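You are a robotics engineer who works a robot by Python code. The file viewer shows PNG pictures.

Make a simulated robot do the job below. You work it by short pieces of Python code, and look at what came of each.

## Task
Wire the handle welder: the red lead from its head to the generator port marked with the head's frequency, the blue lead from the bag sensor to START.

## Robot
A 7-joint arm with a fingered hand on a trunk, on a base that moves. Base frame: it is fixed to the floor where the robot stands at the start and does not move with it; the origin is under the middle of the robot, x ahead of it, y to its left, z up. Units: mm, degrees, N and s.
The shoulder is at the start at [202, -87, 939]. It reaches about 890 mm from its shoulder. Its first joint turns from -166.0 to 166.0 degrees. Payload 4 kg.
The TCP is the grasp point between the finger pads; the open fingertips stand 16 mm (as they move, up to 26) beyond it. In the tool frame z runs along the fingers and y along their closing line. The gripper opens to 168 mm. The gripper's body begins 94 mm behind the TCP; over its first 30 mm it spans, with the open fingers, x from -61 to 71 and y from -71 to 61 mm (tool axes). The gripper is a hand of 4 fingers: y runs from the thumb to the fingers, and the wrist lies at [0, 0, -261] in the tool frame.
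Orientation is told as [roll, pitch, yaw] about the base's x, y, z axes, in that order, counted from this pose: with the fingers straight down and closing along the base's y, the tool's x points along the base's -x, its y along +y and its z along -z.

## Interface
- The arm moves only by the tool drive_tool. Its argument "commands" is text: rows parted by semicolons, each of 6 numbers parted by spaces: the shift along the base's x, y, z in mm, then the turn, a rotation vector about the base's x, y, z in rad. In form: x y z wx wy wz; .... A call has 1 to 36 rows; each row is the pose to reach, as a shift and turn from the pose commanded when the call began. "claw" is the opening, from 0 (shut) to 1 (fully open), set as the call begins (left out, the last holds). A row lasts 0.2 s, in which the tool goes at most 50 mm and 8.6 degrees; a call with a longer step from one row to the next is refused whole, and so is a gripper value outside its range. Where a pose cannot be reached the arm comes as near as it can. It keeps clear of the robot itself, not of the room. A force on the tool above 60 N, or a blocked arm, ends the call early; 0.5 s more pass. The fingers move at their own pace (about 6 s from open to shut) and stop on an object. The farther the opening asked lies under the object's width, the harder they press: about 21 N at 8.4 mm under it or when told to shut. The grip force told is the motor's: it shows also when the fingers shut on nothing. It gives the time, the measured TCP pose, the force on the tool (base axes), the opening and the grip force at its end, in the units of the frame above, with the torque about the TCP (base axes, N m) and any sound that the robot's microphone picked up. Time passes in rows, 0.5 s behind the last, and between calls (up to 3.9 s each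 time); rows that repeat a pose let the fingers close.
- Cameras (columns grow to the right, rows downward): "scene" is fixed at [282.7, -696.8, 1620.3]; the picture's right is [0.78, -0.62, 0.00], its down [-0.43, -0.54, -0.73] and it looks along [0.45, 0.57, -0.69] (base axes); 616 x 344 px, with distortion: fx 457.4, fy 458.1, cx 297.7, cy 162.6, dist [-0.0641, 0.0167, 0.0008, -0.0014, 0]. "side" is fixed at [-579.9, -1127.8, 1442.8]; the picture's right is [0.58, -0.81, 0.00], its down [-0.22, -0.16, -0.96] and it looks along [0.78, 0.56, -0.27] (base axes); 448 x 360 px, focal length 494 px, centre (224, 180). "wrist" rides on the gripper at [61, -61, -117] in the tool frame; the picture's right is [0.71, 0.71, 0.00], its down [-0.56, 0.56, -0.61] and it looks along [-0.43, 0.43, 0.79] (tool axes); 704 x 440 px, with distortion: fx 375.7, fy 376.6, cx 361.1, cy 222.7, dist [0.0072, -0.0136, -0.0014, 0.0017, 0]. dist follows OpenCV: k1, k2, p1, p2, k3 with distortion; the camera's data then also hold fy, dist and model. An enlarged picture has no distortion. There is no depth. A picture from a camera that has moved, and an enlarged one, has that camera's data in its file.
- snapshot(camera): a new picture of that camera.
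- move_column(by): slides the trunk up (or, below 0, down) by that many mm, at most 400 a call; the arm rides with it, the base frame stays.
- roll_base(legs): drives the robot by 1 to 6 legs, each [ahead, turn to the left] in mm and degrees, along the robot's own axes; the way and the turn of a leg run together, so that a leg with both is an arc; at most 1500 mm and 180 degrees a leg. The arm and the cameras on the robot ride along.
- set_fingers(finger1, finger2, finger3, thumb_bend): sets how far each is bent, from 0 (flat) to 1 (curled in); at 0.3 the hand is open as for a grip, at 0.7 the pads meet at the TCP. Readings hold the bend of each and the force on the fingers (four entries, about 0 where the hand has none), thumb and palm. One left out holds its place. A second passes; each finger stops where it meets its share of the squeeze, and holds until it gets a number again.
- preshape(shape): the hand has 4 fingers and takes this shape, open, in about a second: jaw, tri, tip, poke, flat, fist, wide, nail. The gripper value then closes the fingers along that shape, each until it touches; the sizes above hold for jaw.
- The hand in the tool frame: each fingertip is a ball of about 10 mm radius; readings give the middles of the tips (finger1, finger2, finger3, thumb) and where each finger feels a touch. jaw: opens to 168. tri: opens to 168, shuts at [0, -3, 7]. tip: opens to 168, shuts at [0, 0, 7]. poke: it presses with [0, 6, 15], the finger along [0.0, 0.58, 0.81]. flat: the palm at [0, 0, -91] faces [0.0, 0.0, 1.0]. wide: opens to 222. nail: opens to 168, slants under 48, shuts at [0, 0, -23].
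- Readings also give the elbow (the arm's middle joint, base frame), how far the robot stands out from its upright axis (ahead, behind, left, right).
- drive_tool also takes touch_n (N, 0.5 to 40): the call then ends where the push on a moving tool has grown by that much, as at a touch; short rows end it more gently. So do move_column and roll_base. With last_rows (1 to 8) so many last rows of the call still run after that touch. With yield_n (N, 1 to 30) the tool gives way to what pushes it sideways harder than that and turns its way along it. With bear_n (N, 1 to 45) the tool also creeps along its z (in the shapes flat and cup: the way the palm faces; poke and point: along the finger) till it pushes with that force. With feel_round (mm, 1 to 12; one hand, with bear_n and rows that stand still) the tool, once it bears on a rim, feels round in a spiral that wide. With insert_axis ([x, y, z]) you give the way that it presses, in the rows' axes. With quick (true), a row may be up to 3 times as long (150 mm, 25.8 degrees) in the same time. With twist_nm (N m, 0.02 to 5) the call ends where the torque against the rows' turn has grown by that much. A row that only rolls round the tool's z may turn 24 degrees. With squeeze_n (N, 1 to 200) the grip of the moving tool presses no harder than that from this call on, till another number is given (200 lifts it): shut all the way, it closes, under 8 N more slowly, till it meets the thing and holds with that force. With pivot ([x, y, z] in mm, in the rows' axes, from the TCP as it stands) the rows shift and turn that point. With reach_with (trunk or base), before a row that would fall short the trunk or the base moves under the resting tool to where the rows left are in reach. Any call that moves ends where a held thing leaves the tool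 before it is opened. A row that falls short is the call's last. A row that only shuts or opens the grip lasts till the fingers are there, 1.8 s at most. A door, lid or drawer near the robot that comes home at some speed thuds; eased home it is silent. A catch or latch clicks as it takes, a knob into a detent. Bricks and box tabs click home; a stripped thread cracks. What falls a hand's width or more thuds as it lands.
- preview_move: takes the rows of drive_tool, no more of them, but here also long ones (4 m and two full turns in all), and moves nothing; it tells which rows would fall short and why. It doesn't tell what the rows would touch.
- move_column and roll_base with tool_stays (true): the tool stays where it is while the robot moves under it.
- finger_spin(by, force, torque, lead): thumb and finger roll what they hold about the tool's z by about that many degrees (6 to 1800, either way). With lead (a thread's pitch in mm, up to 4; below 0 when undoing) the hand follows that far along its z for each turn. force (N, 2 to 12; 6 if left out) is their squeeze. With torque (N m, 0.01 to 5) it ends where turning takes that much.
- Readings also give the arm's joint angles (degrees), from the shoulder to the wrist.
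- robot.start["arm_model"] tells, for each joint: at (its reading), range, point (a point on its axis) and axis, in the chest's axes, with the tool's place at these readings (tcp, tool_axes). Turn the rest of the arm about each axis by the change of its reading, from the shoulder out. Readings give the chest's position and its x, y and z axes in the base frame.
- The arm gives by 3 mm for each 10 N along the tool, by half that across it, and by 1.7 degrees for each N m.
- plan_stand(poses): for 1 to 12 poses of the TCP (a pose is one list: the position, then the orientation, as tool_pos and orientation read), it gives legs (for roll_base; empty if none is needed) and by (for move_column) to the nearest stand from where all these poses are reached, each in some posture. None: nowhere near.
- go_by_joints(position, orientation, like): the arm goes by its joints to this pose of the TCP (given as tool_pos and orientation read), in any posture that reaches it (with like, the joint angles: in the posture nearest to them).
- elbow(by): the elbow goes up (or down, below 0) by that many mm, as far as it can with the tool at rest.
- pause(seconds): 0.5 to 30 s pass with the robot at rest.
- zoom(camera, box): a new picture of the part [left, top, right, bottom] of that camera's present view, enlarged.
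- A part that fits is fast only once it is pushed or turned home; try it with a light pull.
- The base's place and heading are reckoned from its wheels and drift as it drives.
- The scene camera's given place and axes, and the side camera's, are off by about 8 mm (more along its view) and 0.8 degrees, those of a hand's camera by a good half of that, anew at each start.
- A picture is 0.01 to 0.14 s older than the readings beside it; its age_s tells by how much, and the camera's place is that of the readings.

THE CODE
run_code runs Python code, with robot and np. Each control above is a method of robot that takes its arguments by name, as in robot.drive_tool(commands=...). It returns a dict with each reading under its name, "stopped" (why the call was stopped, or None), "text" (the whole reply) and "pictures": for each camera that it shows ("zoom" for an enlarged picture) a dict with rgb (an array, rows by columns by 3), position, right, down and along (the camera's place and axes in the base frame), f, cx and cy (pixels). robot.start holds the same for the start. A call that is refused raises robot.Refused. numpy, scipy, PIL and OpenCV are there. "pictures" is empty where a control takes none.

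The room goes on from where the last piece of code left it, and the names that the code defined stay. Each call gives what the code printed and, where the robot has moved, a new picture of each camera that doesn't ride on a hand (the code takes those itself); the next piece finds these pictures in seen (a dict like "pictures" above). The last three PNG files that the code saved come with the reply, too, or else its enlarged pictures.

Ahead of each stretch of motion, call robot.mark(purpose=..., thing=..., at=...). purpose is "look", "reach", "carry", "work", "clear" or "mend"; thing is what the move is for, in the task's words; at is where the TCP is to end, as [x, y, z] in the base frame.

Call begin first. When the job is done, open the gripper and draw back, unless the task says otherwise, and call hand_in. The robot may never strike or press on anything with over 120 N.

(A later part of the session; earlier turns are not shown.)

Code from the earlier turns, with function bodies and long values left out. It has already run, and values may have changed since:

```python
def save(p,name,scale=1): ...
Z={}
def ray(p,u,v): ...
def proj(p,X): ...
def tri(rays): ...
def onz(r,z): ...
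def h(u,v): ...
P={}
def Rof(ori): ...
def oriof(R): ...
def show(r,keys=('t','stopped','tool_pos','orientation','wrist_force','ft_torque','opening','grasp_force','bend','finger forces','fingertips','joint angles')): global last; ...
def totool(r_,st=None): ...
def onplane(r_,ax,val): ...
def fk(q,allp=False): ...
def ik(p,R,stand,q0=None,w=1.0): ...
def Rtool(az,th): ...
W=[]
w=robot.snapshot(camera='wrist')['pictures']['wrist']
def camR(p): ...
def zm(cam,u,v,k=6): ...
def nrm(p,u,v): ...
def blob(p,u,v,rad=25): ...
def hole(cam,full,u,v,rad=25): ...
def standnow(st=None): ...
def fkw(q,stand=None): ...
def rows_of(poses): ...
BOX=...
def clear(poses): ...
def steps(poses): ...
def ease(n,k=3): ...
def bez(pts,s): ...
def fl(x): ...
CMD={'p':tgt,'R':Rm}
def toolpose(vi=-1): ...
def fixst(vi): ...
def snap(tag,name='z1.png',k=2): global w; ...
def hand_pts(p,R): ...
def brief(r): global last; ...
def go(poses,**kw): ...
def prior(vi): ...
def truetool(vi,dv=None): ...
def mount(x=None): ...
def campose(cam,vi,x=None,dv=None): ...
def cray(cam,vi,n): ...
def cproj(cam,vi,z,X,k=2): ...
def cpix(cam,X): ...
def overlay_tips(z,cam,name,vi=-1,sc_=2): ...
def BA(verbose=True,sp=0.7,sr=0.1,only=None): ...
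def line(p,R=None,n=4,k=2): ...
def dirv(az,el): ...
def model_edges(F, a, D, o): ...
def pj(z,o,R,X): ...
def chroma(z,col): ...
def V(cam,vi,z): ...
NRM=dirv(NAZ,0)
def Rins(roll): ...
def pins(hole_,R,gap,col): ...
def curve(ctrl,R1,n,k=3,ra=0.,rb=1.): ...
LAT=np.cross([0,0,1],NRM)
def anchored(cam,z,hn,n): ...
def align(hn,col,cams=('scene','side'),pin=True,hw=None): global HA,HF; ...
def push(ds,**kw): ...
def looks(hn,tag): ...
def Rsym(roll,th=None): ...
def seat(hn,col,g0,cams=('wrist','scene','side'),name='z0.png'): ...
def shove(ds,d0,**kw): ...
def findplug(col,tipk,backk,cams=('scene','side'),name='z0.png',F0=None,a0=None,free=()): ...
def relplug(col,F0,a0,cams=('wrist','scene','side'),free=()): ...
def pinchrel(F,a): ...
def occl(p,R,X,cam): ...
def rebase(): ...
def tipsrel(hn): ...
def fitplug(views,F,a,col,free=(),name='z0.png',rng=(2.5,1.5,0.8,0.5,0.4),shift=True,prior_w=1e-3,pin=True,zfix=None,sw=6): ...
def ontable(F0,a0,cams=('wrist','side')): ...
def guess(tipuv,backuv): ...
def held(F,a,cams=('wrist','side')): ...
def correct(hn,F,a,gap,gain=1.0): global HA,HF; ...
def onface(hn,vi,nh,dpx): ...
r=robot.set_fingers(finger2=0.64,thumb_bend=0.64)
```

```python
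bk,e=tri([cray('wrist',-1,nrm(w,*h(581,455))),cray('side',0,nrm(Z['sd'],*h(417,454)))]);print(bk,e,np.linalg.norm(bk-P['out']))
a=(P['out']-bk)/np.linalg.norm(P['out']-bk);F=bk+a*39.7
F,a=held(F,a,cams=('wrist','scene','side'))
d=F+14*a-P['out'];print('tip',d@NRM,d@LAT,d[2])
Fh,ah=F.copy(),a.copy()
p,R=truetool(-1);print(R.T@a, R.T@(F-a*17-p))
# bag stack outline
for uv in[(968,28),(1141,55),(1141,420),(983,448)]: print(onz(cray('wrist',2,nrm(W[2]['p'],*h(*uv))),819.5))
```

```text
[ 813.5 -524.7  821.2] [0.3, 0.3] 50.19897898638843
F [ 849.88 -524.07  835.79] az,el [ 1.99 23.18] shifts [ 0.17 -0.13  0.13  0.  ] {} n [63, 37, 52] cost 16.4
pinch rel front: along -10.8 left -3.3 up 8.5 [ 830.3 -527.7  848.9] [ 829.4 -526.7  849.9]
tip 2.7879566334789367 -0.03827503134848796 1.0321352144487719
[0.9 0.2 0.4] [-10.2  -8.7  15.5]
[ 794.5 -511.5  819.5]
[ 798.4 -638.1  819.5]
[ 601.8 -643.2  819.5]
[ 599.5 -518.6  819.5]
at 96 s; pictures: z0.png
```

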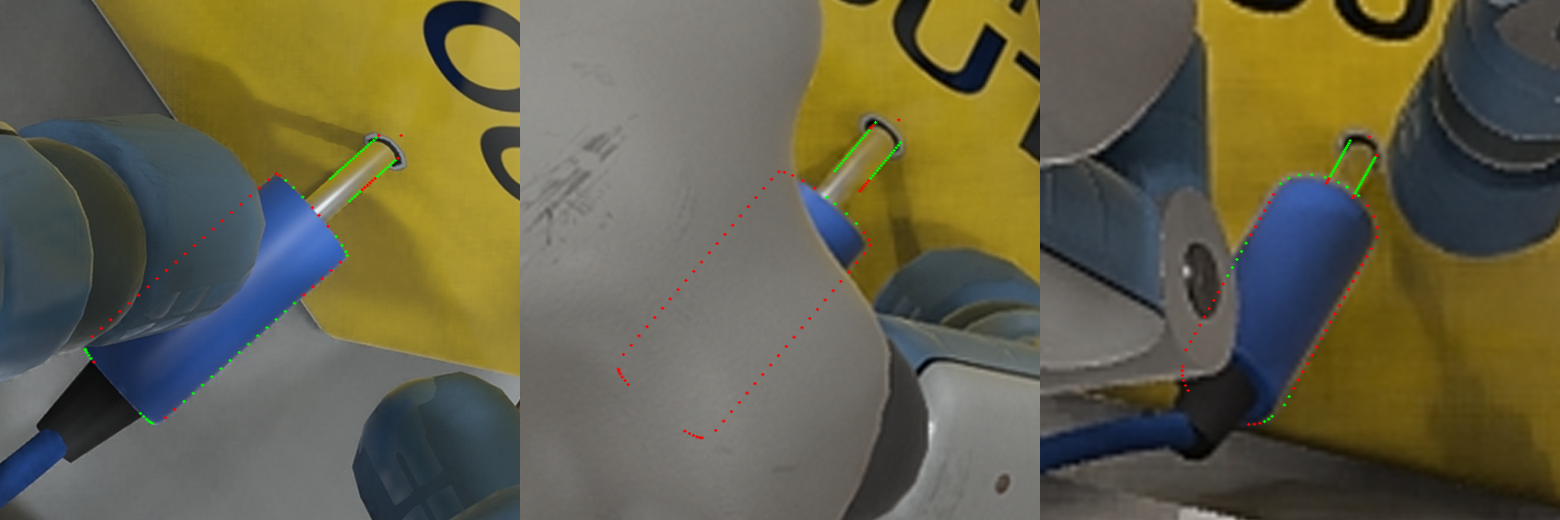

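```python
print('lamp top',tri([cray('scene',0,nrm(Z['sc_sens'],*h(687,172))),cray('side',0,nrm(Z['sd_b'],*h(662,225)))]))
BOX['btn']=([924,-541,880],[956,-510,912]);BOX['paper']=([595,-650,790],[799,-508,821])
rebase()
Rq=Rtool(1.0,44);upp=np.cross(ah,np.cross([0,0,1],ah));upp/=np.linalg.norm(upp)
PINB=np.array([0,-0.3,6.7])
c=Fh-ah*19-upp*0.8;pq=c-Rq@PINB
path=curve([pq+[0,1,14]],Rq,5,k=2,rb=0.9)
path+=[(pq+[0,0,d],Rq) for d in(9,4.5,1.5,0,0)]
def dseg(X):
    s=np.clip((X-Fh)@ah,-30,0);return np.linalg.norm(X-Fh-s*ah)
print(pq,steps(path),clear(path),[[round(dseg(p+R@np.array(last['fingertips'][i])),1) for i in(1,3)] for p,R in path])
print(robot.preview_move(commands=rows_of(path))['text'])
```

```text
lamp top (array([ 938.3, -525.7,  907.3]), [0.1, 0.1])
[ 828.1 -525.1  832.4] (np.float64(5.0990195135927845), np.float64(5.1138217743236964)) {'gen': (50, 3), 'headbase': (338, 3), 'block': (377, 3), 'horn': (387, 3), 'sens': (12, 4), 'btn': (11, 0), 'paper': (5, 8), 'table': (17, 4)} [[np.float64(29.7), np.float64(19.2)], [np.float64(28.0), np.float64(21.2)], [np.float64(26.1), np.float64(23.1)], [np.float64(24.1), np.float64(24.8)], [np.float64(23.5), np.float64(25.3)], [np.float64(22.3), np.float64(22.5)], [np.float64(21.1), np.float64(21.6)], [np.float64(20.7), np.float64(21.4)], [np.float64(20.7), np.float64(21.4)], [np.float64(20.7), np.float64(21.4)]]
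every row is in reach
fingertips at the last pose, as now bent (base frame): [[909.0, -523.0, 928.0], [832.0, -546.0, 829.0], [809.0, -525.0, 888.0], [832.0, -503.0, 828.0]]
at 96 s; pictures: scene, side
```

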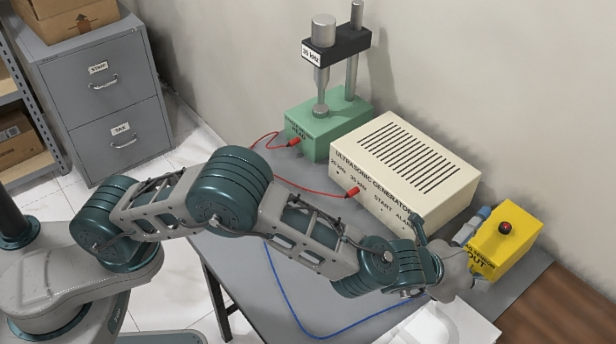

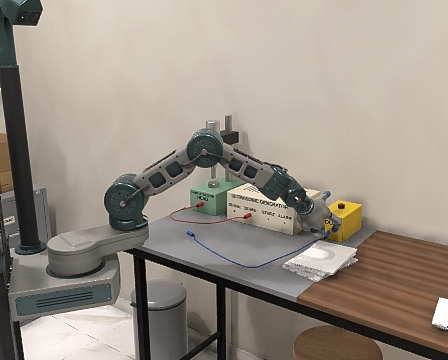

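```python
robot.mark(purpose='mend',thing='blue lead plug that slipped from the pinch',at=fl(pq))
r=go(path);looks('out','regrip out');W[-1]['contact']=False
def perp(F,a):
    p,R=truetool(-1);l=np.cross([0,0,1],a);l/=np.linalg.norm(l);u=np.cross(a,l)
    for i in(1,3):
        d=p+R@last['fingertips'][i]-F;print('tip',i,'along %.1f left %.1f up %.1f'%(d@a,d@l,d@u))
F,a=held(Fh,ah,cams=('wrist','side'));perp(F,a)
```

```text
t: 98.3
tool_pos: [827.8, -525.3, 833.8]
orientation: [0.1, 43.9, -178.8]
wrist_force: [-0.7, -0.2, -0.4]
ft_torque: [-0.01, -0.02, 0.0]
opening: 112.1
grasp_force: 0.1
bend: [0.05, 0.64, 1.0, 0.64]
finger forces: [0.0, 0.1, 0.0, 0.0, 0.1, 0.1]
fingertips: [[123.7, 0.4, -12.7], [0.0, 22.1, 7.3], [23.4, -0.2, -51.5], [-0.7, -21.7, 6.7]]
joint angles: [-9.5, 30.0, 56.5, 65.2, -39.7, 24.5, 60.9]
joints allow a turn about the tool's z of: [110.0, -260.0]
view 41 tool [ 828.9 -523.1  833.4] minus cmd [0.8 2.  1. ] [-0.1, 0.1, 0.16]
F [ 849.6  -524.81  836.94] az,el [ 1.11 22.64] shifts [ 0.7  -0.11] {} n [83, 56] cost 30.1
pinch rel front: along -18.9 left 0.5 up -9.0 [ 828.2 -524.5  833.2] [ 828.1 -525.1  832.4]
tip 1 along -18.5 left -21.4 up -2.0
tip 3 along -19.4 left 22.4 up -1.8
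at 98 s; pictures: scene, side, z1.png, z2.png, z0.png
```

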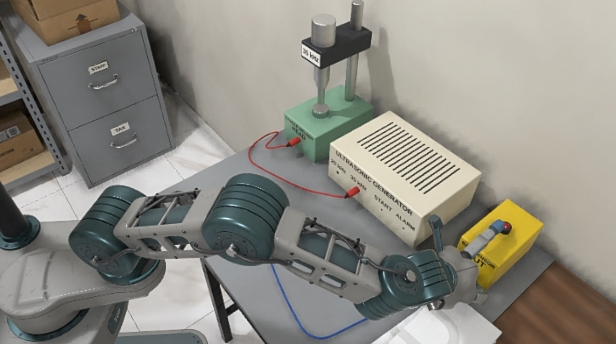

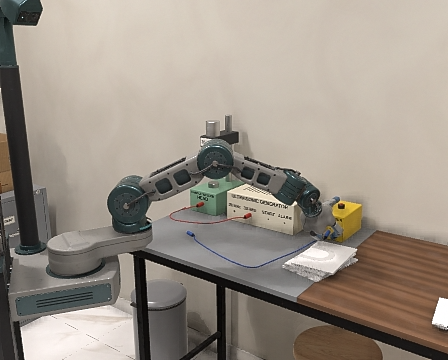

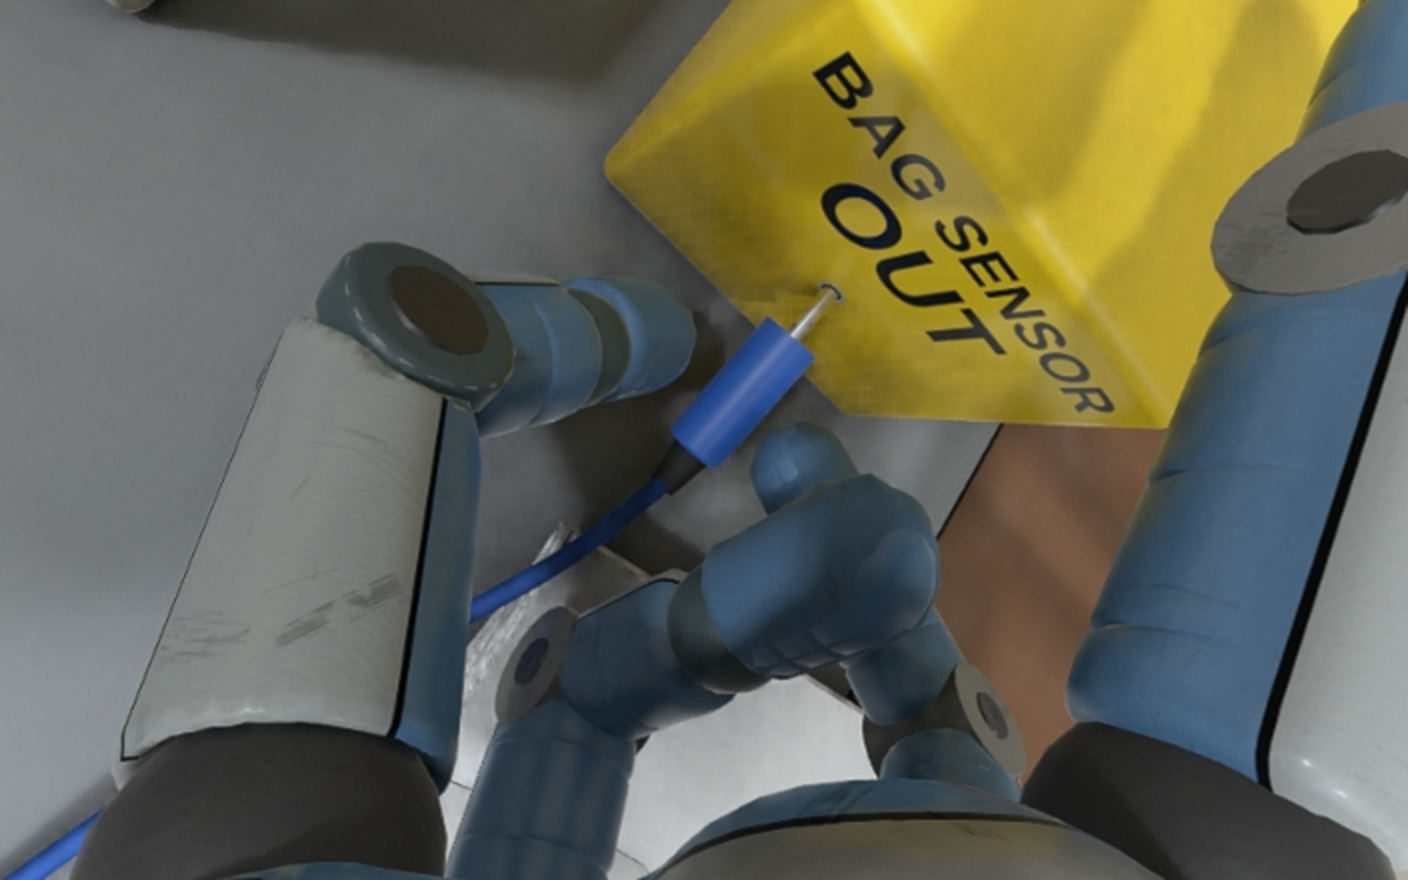

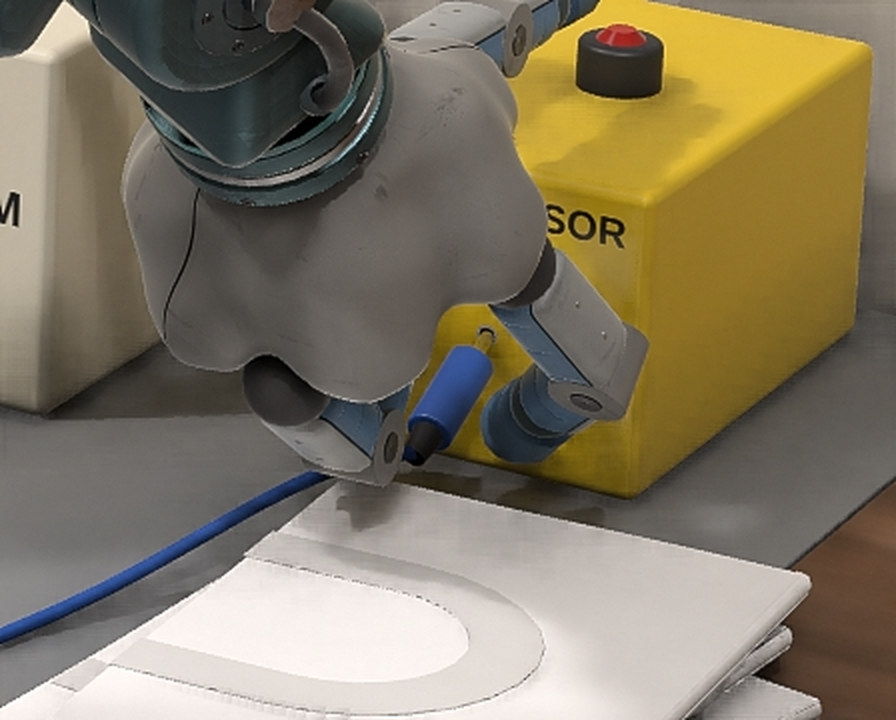

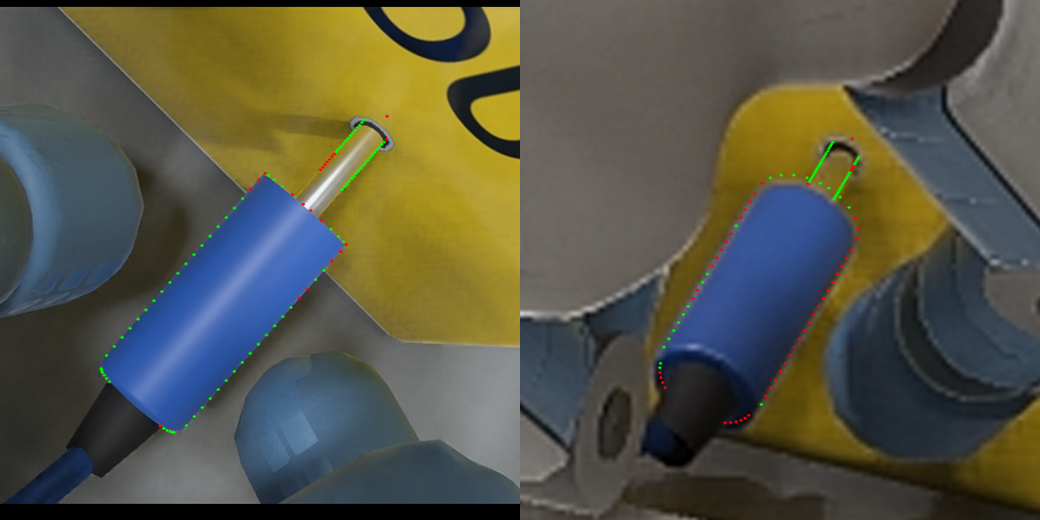

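```python
r=robot.set_fingers(finger2=0.688,thumb_bend=0.688);brief(r)
looks('out','regrip closed')
F,a=held(F,a,cams=('wrist','side'));perp(F,a)
d=F+14*a-P['out'];print('tip',d@NRM,d@LAT,d[2])
```

```text
t: 99.6
tool_pos: [827.6, -525.5, 833.8]
orientation: [0.1, 43.9, -178.9]
wrist_force: [-0.7, 0.0, -0.7]
mean force: [-0.07, -0.14, -0.06]
ft_torque: [0.0, 0.0, 0.0]
opening: 110.9
grasp_force: 3.6
bend: [0.05, 0.68, 1.0, 0.68]
finger forces: [0.1, 4.0, 0.0, 0.1, 3.6, 0.1]
fingertips: [[123.7, 0.4, -12.7], [0.2, 12.6, 6.9], [23.4, -0.2, -51.5], [0.1, -13.5, 8.2]]
touch: [-, [-0.2, 6.2, 7.9], -, [-0.7, -6.6, 7.1]]
joint angles: [-9.5, 30.0, 56.5, 65.3, -39.6, 24.4, 60.8]
view 42 tool [ 828.6 -523.2  833.4] minus cmd [0.5 1.9 1. ] [-0.1, 0.1, 0.12]
F [ 849.94 -524.12  836.76] az,el [-0.43 23.21] shifts [ 0.64 -0.14] {} n [62, 66] cost 24.8
pinch rel front: along -18.5 left 0.2 up -8.5 [ 828.1 -524.3  833.6] [ 828.1 -525.1  832.4]
tip 1 along -18.4 left -12.8 up -0.8
tip 3 along -18.7 left 13.3 up -1.8
tip 2.860964325960735 -0.6298915826851375 2.011270660520836
at 100 s; pictures: scene, side, z1.png, z2.png, z0.png
```

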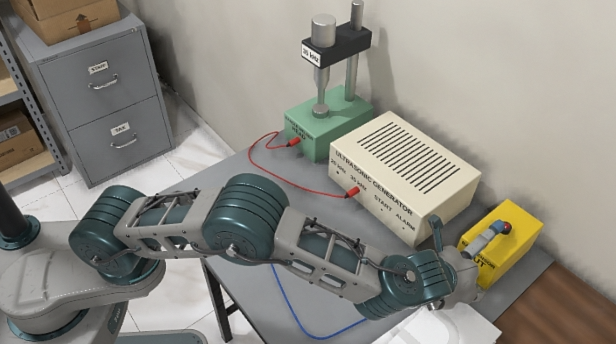

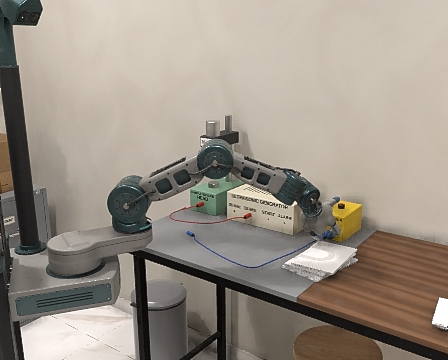

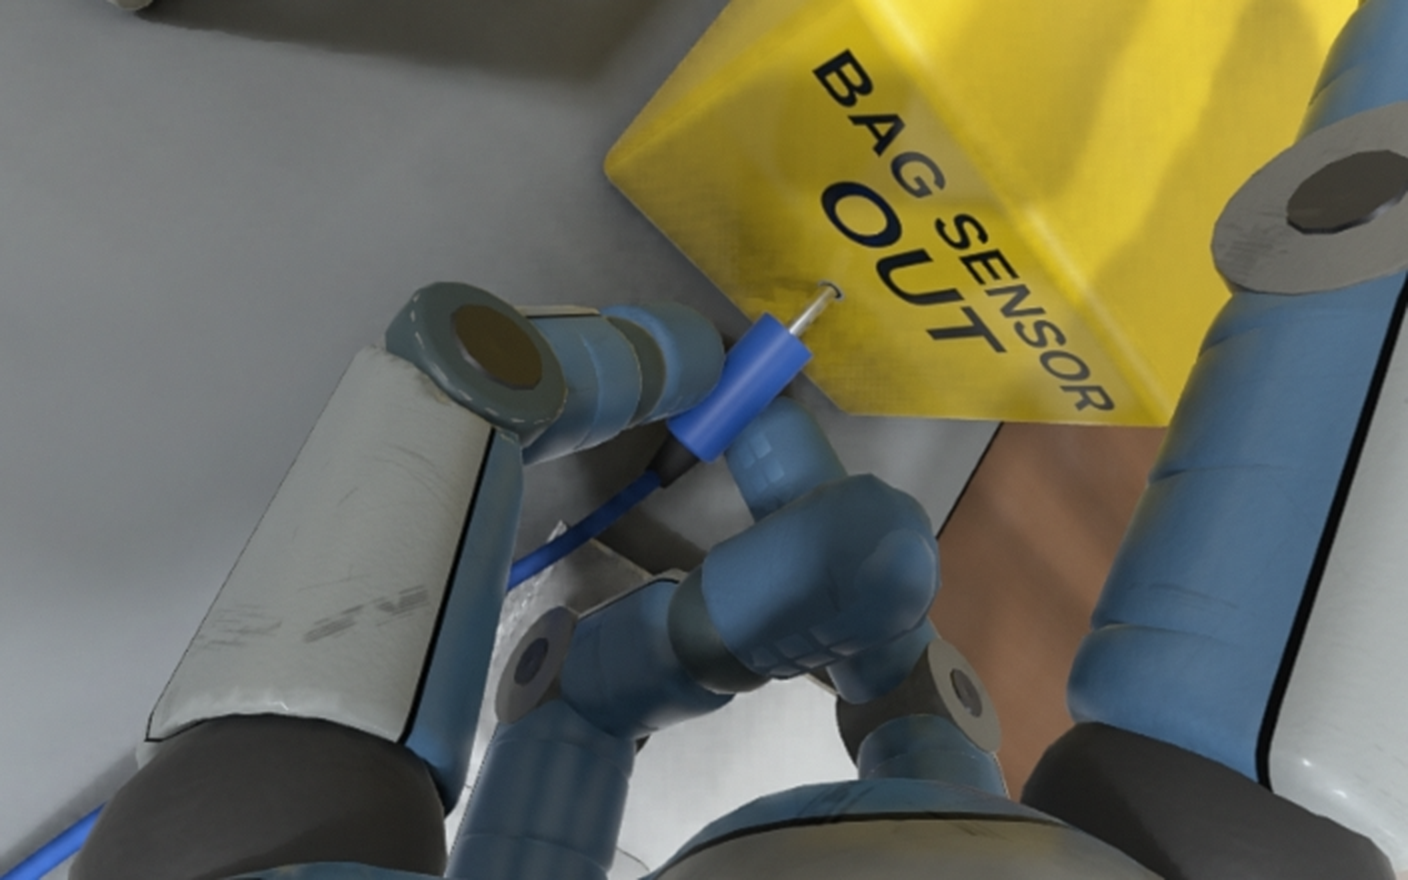

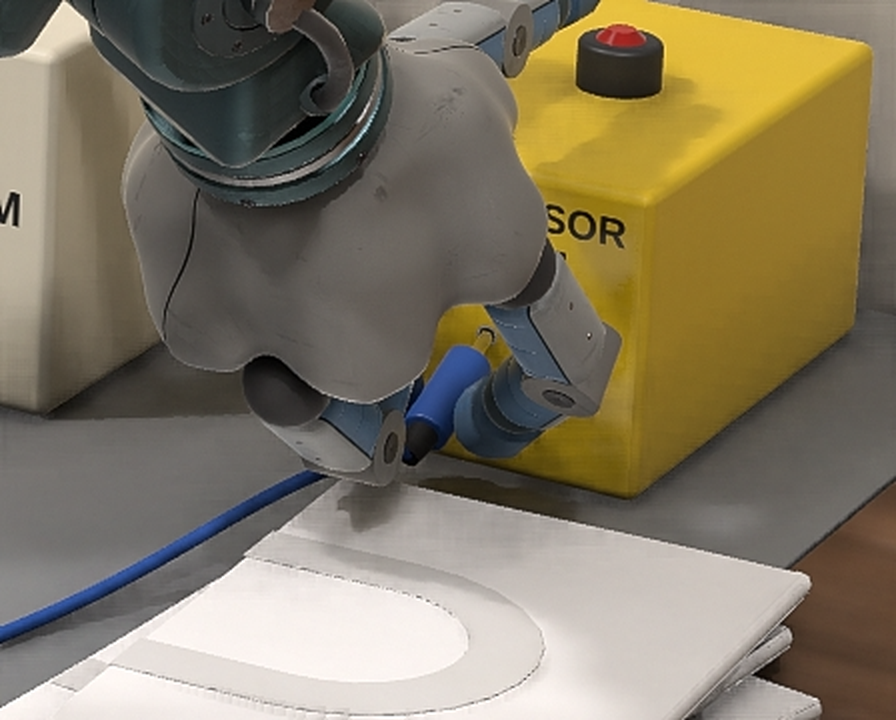

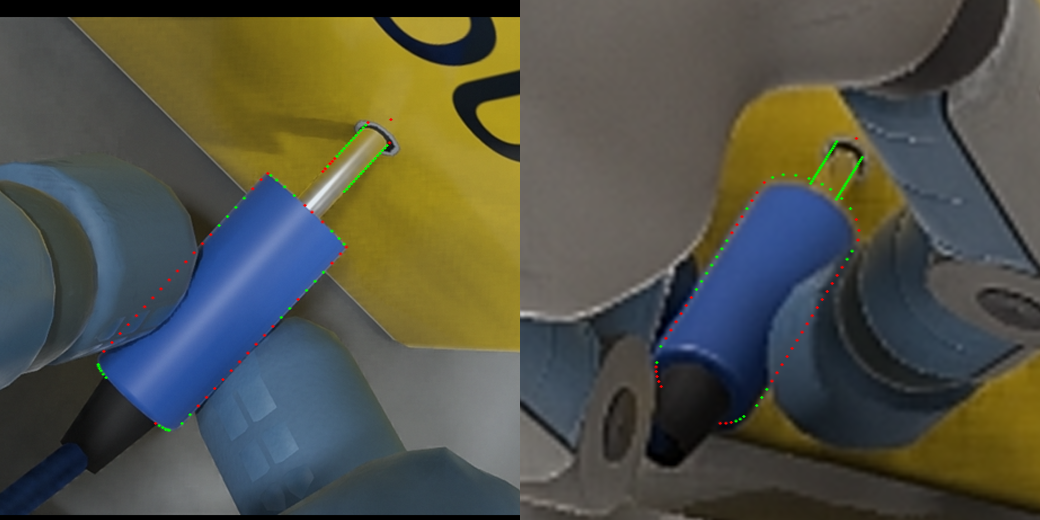

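```python
c0=CMD['p'].copy()
robot.mark(purpose='work',thing='blue lead plug into the bag sensor',at=fl(c0+NRM*9+[0,0,11]))
r=go([(c0+NRM*dx+LAT*dz*0.08+[0,0,dz],Rq) for dx,dz in((-.2,1.2),(-.6,3),(-.9,5),(-1.1,7),(-1.1,8.7),(-.9,10),(-.5,10.7),(-.5,10.7))])
looks('out','levelled')
F,a=held(P['out']-NRM*9.5,NRM,cams=('wrist','side','scene'));perp(F,a)
d=F+14*a-P['out'];print('tip',d@NRM,d@LAT,d[2])
```

```text
t: 101.4
tool_pos: [827.1, -524.8, 844.3]
orientation: [0.0, 43.8, -178.9]
wrist_force: [-1.7, 0.3, -0.2]
ft_torque: [0.01, 0.02, 0.0]
opening: 110.8
grasp_force: 3.8
bend: [0.05, 0.67, 1.0, 0.68]
finger forces: [0.1, 3.7, 0.0, 0.0, 3.9, 0.1]
fingertips: [[123.7, 0.4, -12.7], [-0.6, 14.5, 6.9], [23.4, -0.2, -51.5], [0.1, -13.0, 7.5]]
touch: [-, [0.5, 6.8, 6.9], -, [0.3, -5.4, 7.4]]
joint angles: [-9.4, 29.9, 55.3, 65.3, -40.0, 25.4, 61.7]
joints allow a turn about the tool's z of: [110.0, -260.0]
view 43 tool [ 828.  -523.7  842.3] minus cmd [ 0.3  0.5 -0.8] [-0.07, 0.3, 0.1]
F [ 849.64 -524.35  840.7 ] az,el [-0.3   3.01] shifts [ 0.12 -0.12  0.01  0.01] {} n [49, 41, 5] cost 14.0
pinch rel front: along -17.4 left -0.7 up -2.8 [ 827.5 -524.3  843.3] [ 827.6 -524.2  843.1]
tip 1 along -17.6 left -14.4 up -1.9
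tip 3 along -17.3 left 13.1 up -1.9
tip 3.6876650669794335 -0.8136538091901088 1.1679017131068576
at 101 s; pictures: scene, side, z1.png, z2.png, z0.png
```

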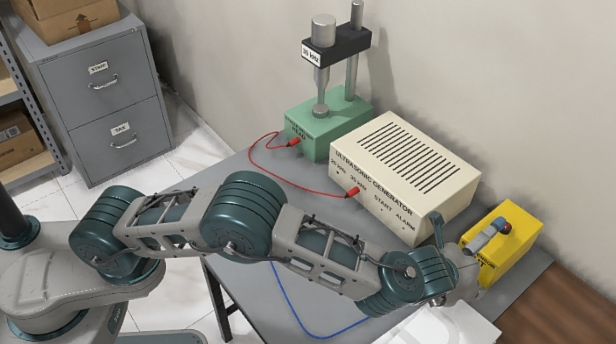

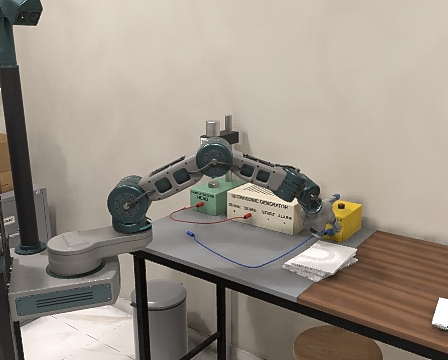

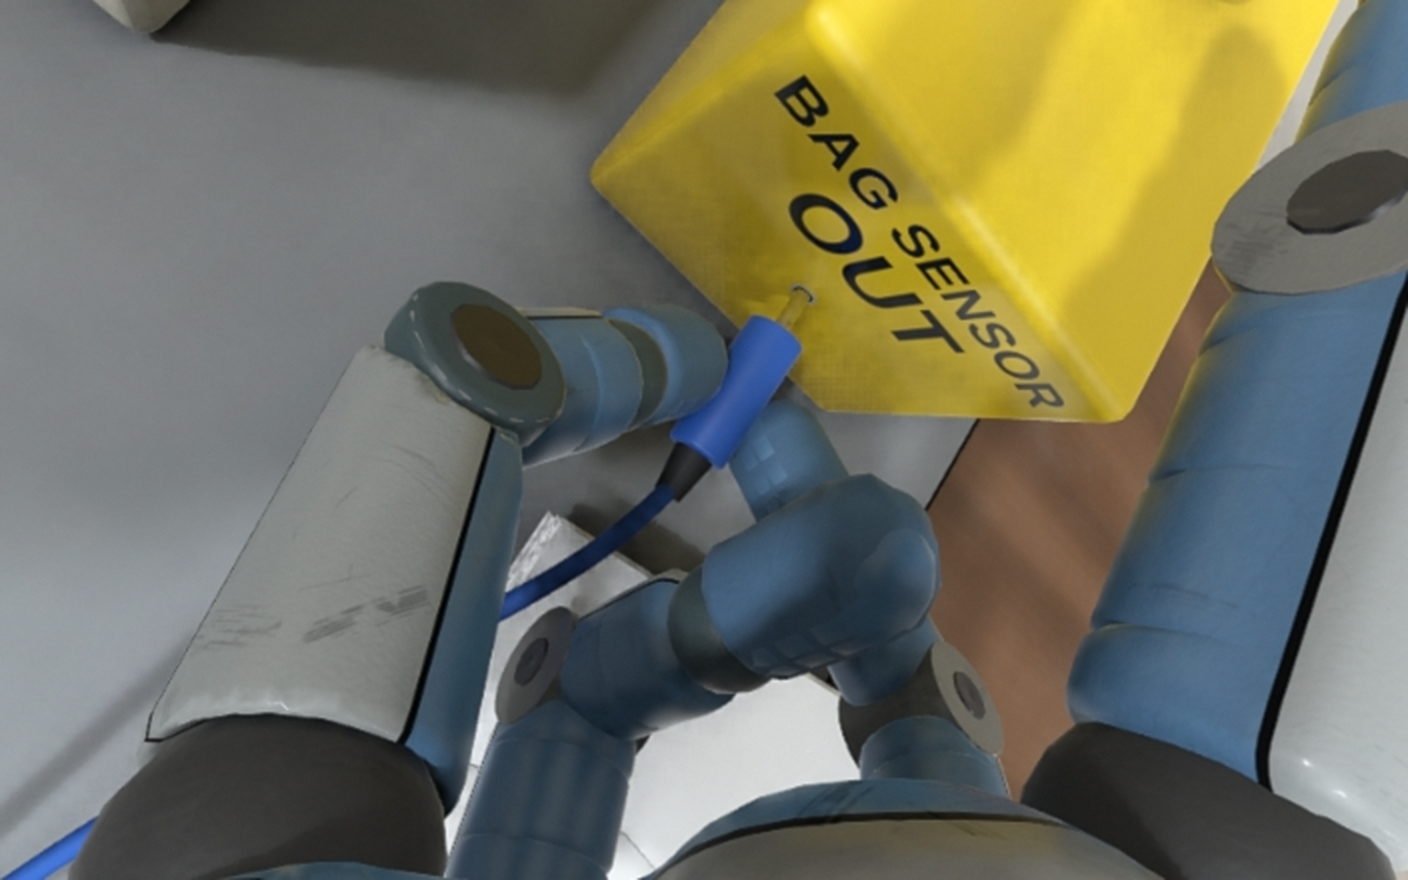

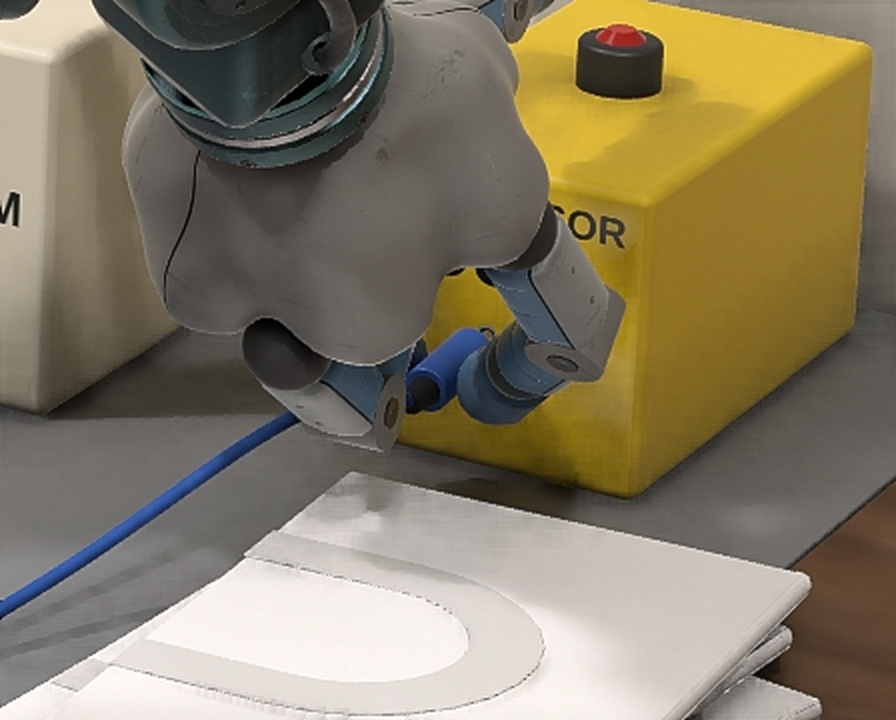

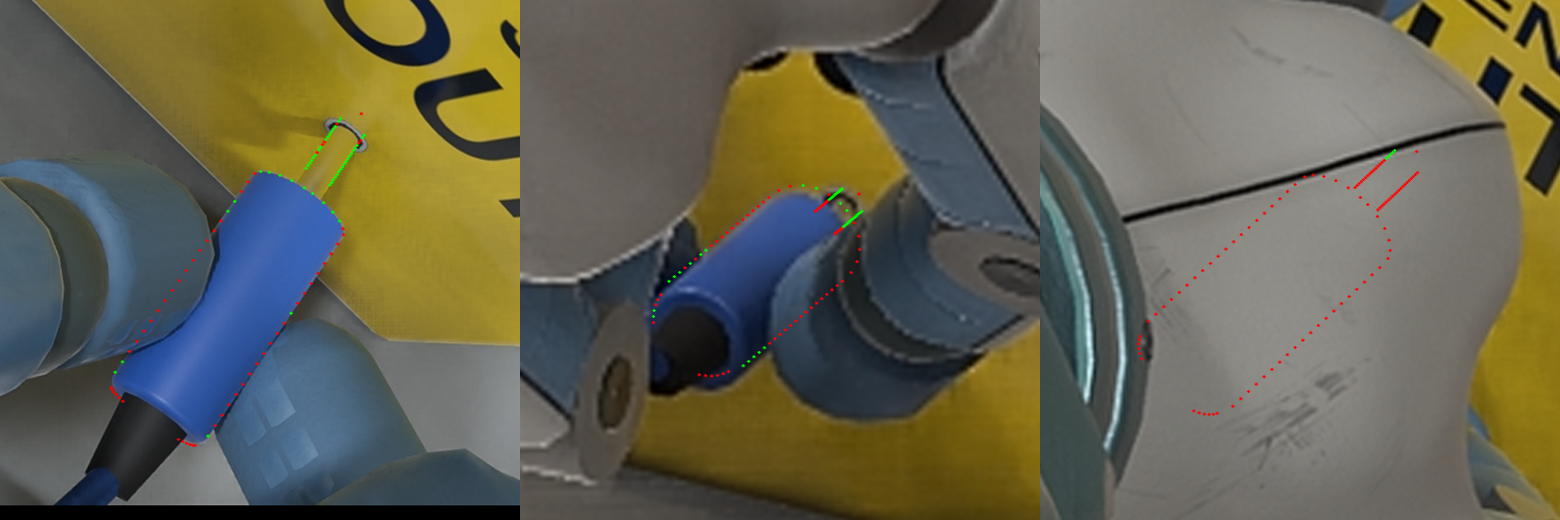

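```python
OFF=np.array(last['tool_pos'])-CMD['p'];p0=CMD['p']+LAT*0.4+[0,0,1.7];GAP=-3.7
r=push([0.3,1.3,2.6,4,5.4,6.8,8])
looks('out','in out2')
F,a=held(P['out']-NRM*5,NRM,cams=('wrist','side'));perp(F,a)
d=F+14*a-P['out'];print('tip',d@NRM,d@LAT,d[2])
```

```text
t: 103.1
tool_pos: [832.8, -525.7, 845.5]
orientation: [0.0, 43.6, -179.0]
wrist_force: [-5.0, 0.1, -0.7]
ft_torque: [-0.01, 0.02, 0.0]
opening: 110.8
grasp_force: 4.5
bend: [0.05, 0.68, 1.0, 0.68]
finger forces: [0.0, 4.3, 0.0, 0.1, 4.7, 0.1]
fingertips: [[123.7, 0.4, -12.7], [-0.6, 14.5, 6.9], [23.4, -0.2, -51.5], [0.1, -13.0, 7.5]]
touch: [-, [0.5, 6.2, 7.4], -, [-0.4, -4.9, 7.0]]
joint angles: [-8.9, 28.5, 56.0, 63.3, -39.7, 26.3, 63.0]
joints allow a turn about the tool's z of: [100.0, -240.0]
depth by reading 9.420402930611822
view 44 tool [ 833.2 -524.2  845. ] minus cmd [-2.4 -0.2  0.2] [-0.08, 0.43, -0.08]
F [ 853.94 -524.51  842.31] az,el [1.16 1.78] shifts [ 0.05 -0.05] {} n [26, 35] cost 11.7
pinch rel front: along -16.2 left -0.8 up -2.4 [ 833.  -524.9  845.3] [ 835.6 -524.   844.8]
tip 1 along -16.8 left -14.5 up -1.9
tip 3 along -15.7 left 13.0 up -1.9
tip 7.989200752490578 -0.5134739546771199 2.4715366048516216
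at 103 s; pictures: scene, side, z1.png, z2.png, z0.png
```

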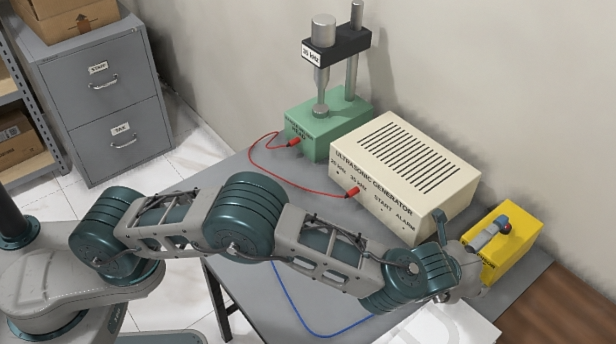

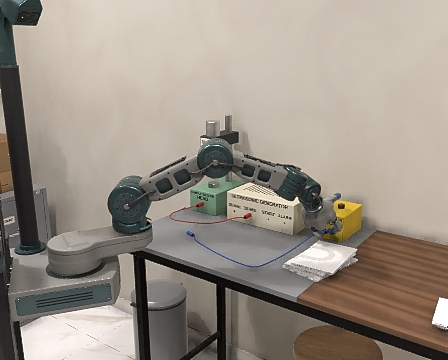

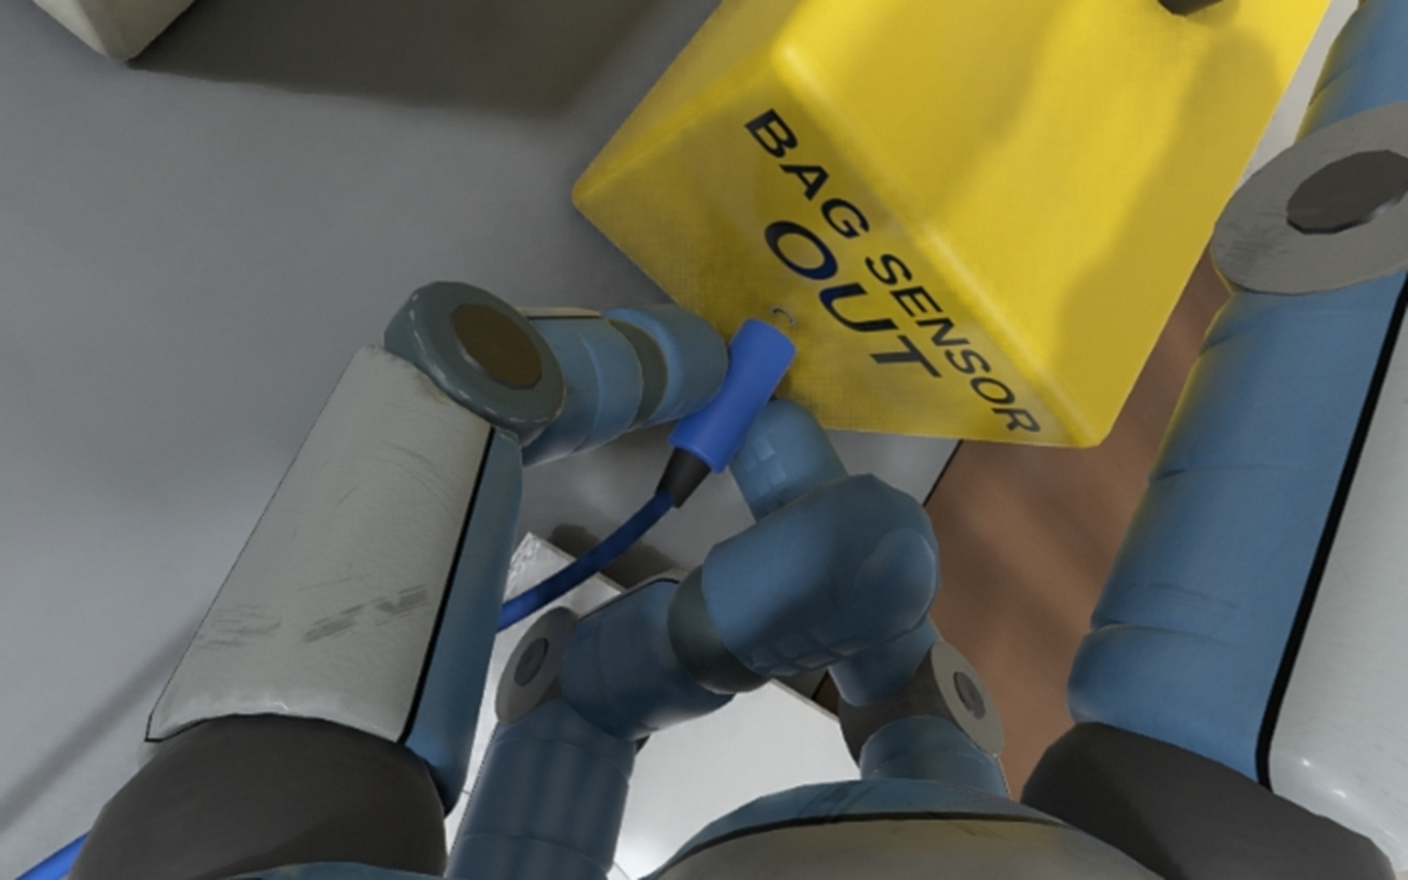

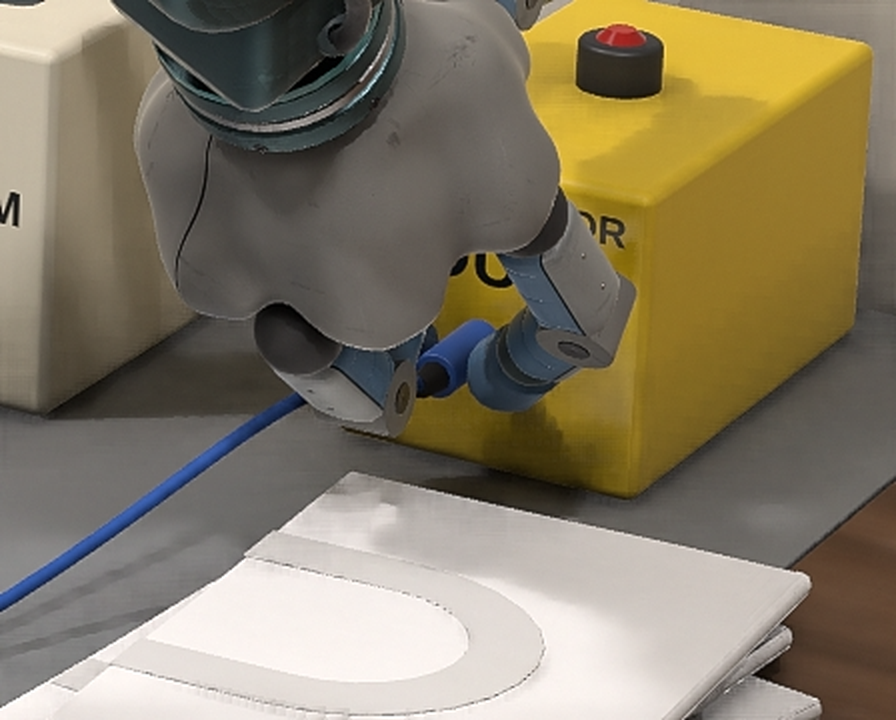

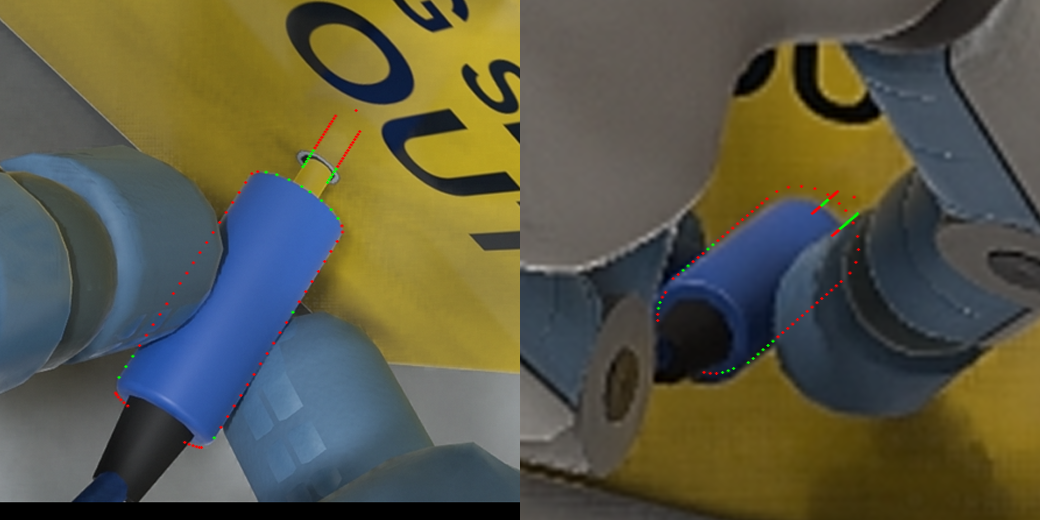

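```python
pb=CMD['p']-NRM*(2.3+13.5+10)+[0,0,0.6]
robot.mark(purpose='work',thing='press the blue plug home in the bag sensor',at=fl(pb+NRM*13))
r=robot.set_fingers(finger2=0.66,thumb_bend=0.66);print(r['fingertips'],r['finger forces'])
go(line(pb,CMD['R'],4))
r=robot.set_fingers(finger2=0.70,thumb_bend=0.70);brief(r)
looks('out','behind out');W[-1]['contact']=False
F,a=held(P['out']-NRM*5,NRM,cams=('wrist','side'));perp(F,a)
d=F+14*a-P['out'];print('tip',d@NRM,d@LAT,d[2])
```

```text
[[123.7, 0.4, -12.7], [-0.8, 17.6, 6.4], [23.4, -0.2, -51.5], [-0.6, -17.5, 6.7]] [0.1, 0.0, 0.1, 0.0, 0.1, 0.0]
t: 105.3
tool_pos: [807.7, -523.2, 844.9]
orientation: [0.1, 43.7, -178.9]
wrist_force: [1.5, 0.6, -0.4]
ft_torque: [0.02, 0.0, 0.0]
opening: 111.4
grasp_force: 0.0
bend: [0.05, 0.66, 1.0, 0.66]
finger forces: [0.0, 0.0, 0.1, 0.0, 0.0, 0.0]
fingertips: [[123.7, 0.4, -12.7], [-0.8, 17.6, 6.4], [23.4, -0.2, -51.5], [-0.6, -17.5, 6.7]]
joint angles: [-10.2, 32.7, 52.2, 70.8, -40.5, 24.3, 59.1]
joints allow a turn about the tool's z of: [110.0, -260.0]
t: 106.6
tool_pos: [807.5, -523.4, 845.0]
orientation: [0.1, 43.7, -179.0]
wrist_force: [0.3, -1.4, 0.0]
mean force: [-0.63, -0.13, 0.04]
ft_torque: [0.01, -0.02, 0.02]
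opening: 110.8
grasp_force: 2.6
bend: [0.05, 0.69, 1.0, 0.7]
finger forces: [0.0, 3.4, 0.0, 0.1, 1.0, 0.0]
fingertips: [[123.7, 0.4, -12.7], [0.3, 10.1, 8.5], [23.4, -0.2, -51.5], [-0.1, -11.3, 7.7]]
touch: [-, [-0.1, 2.3, 10.5], -, [-0.1, -2.8, 9.6]]
joint angles: [-10.2, 32.7, 52.1, 70.8, -40.5, 24.4, 59.1]
view 45 tool [ 808.8 -522.7  845.7] minus cmd [-1.   0.6  0.3] [-0.04, 0.2, -0.03]
F [ 853.78 -524.52  840.4 ] az,el [-4.16 -0.87] shifts [ 0.06 -0.01] {} n [46, 8] cost 7.2
pinch rel front: along -39.4 left -0.8 up -0.8 [ 808.7 -523.2  845.4] [ 809.8 -523.3  845.4]
tip 1 along -38.0 left -11.4 up -1.5
tip 3 along -40.8 left 9.8 up -1.3
tip 7.828766493572303 -1.8222788832397308 -0.08180864300936719
at 107 s; pictures: scene, side, z1.png, z2.png, z0.png
```

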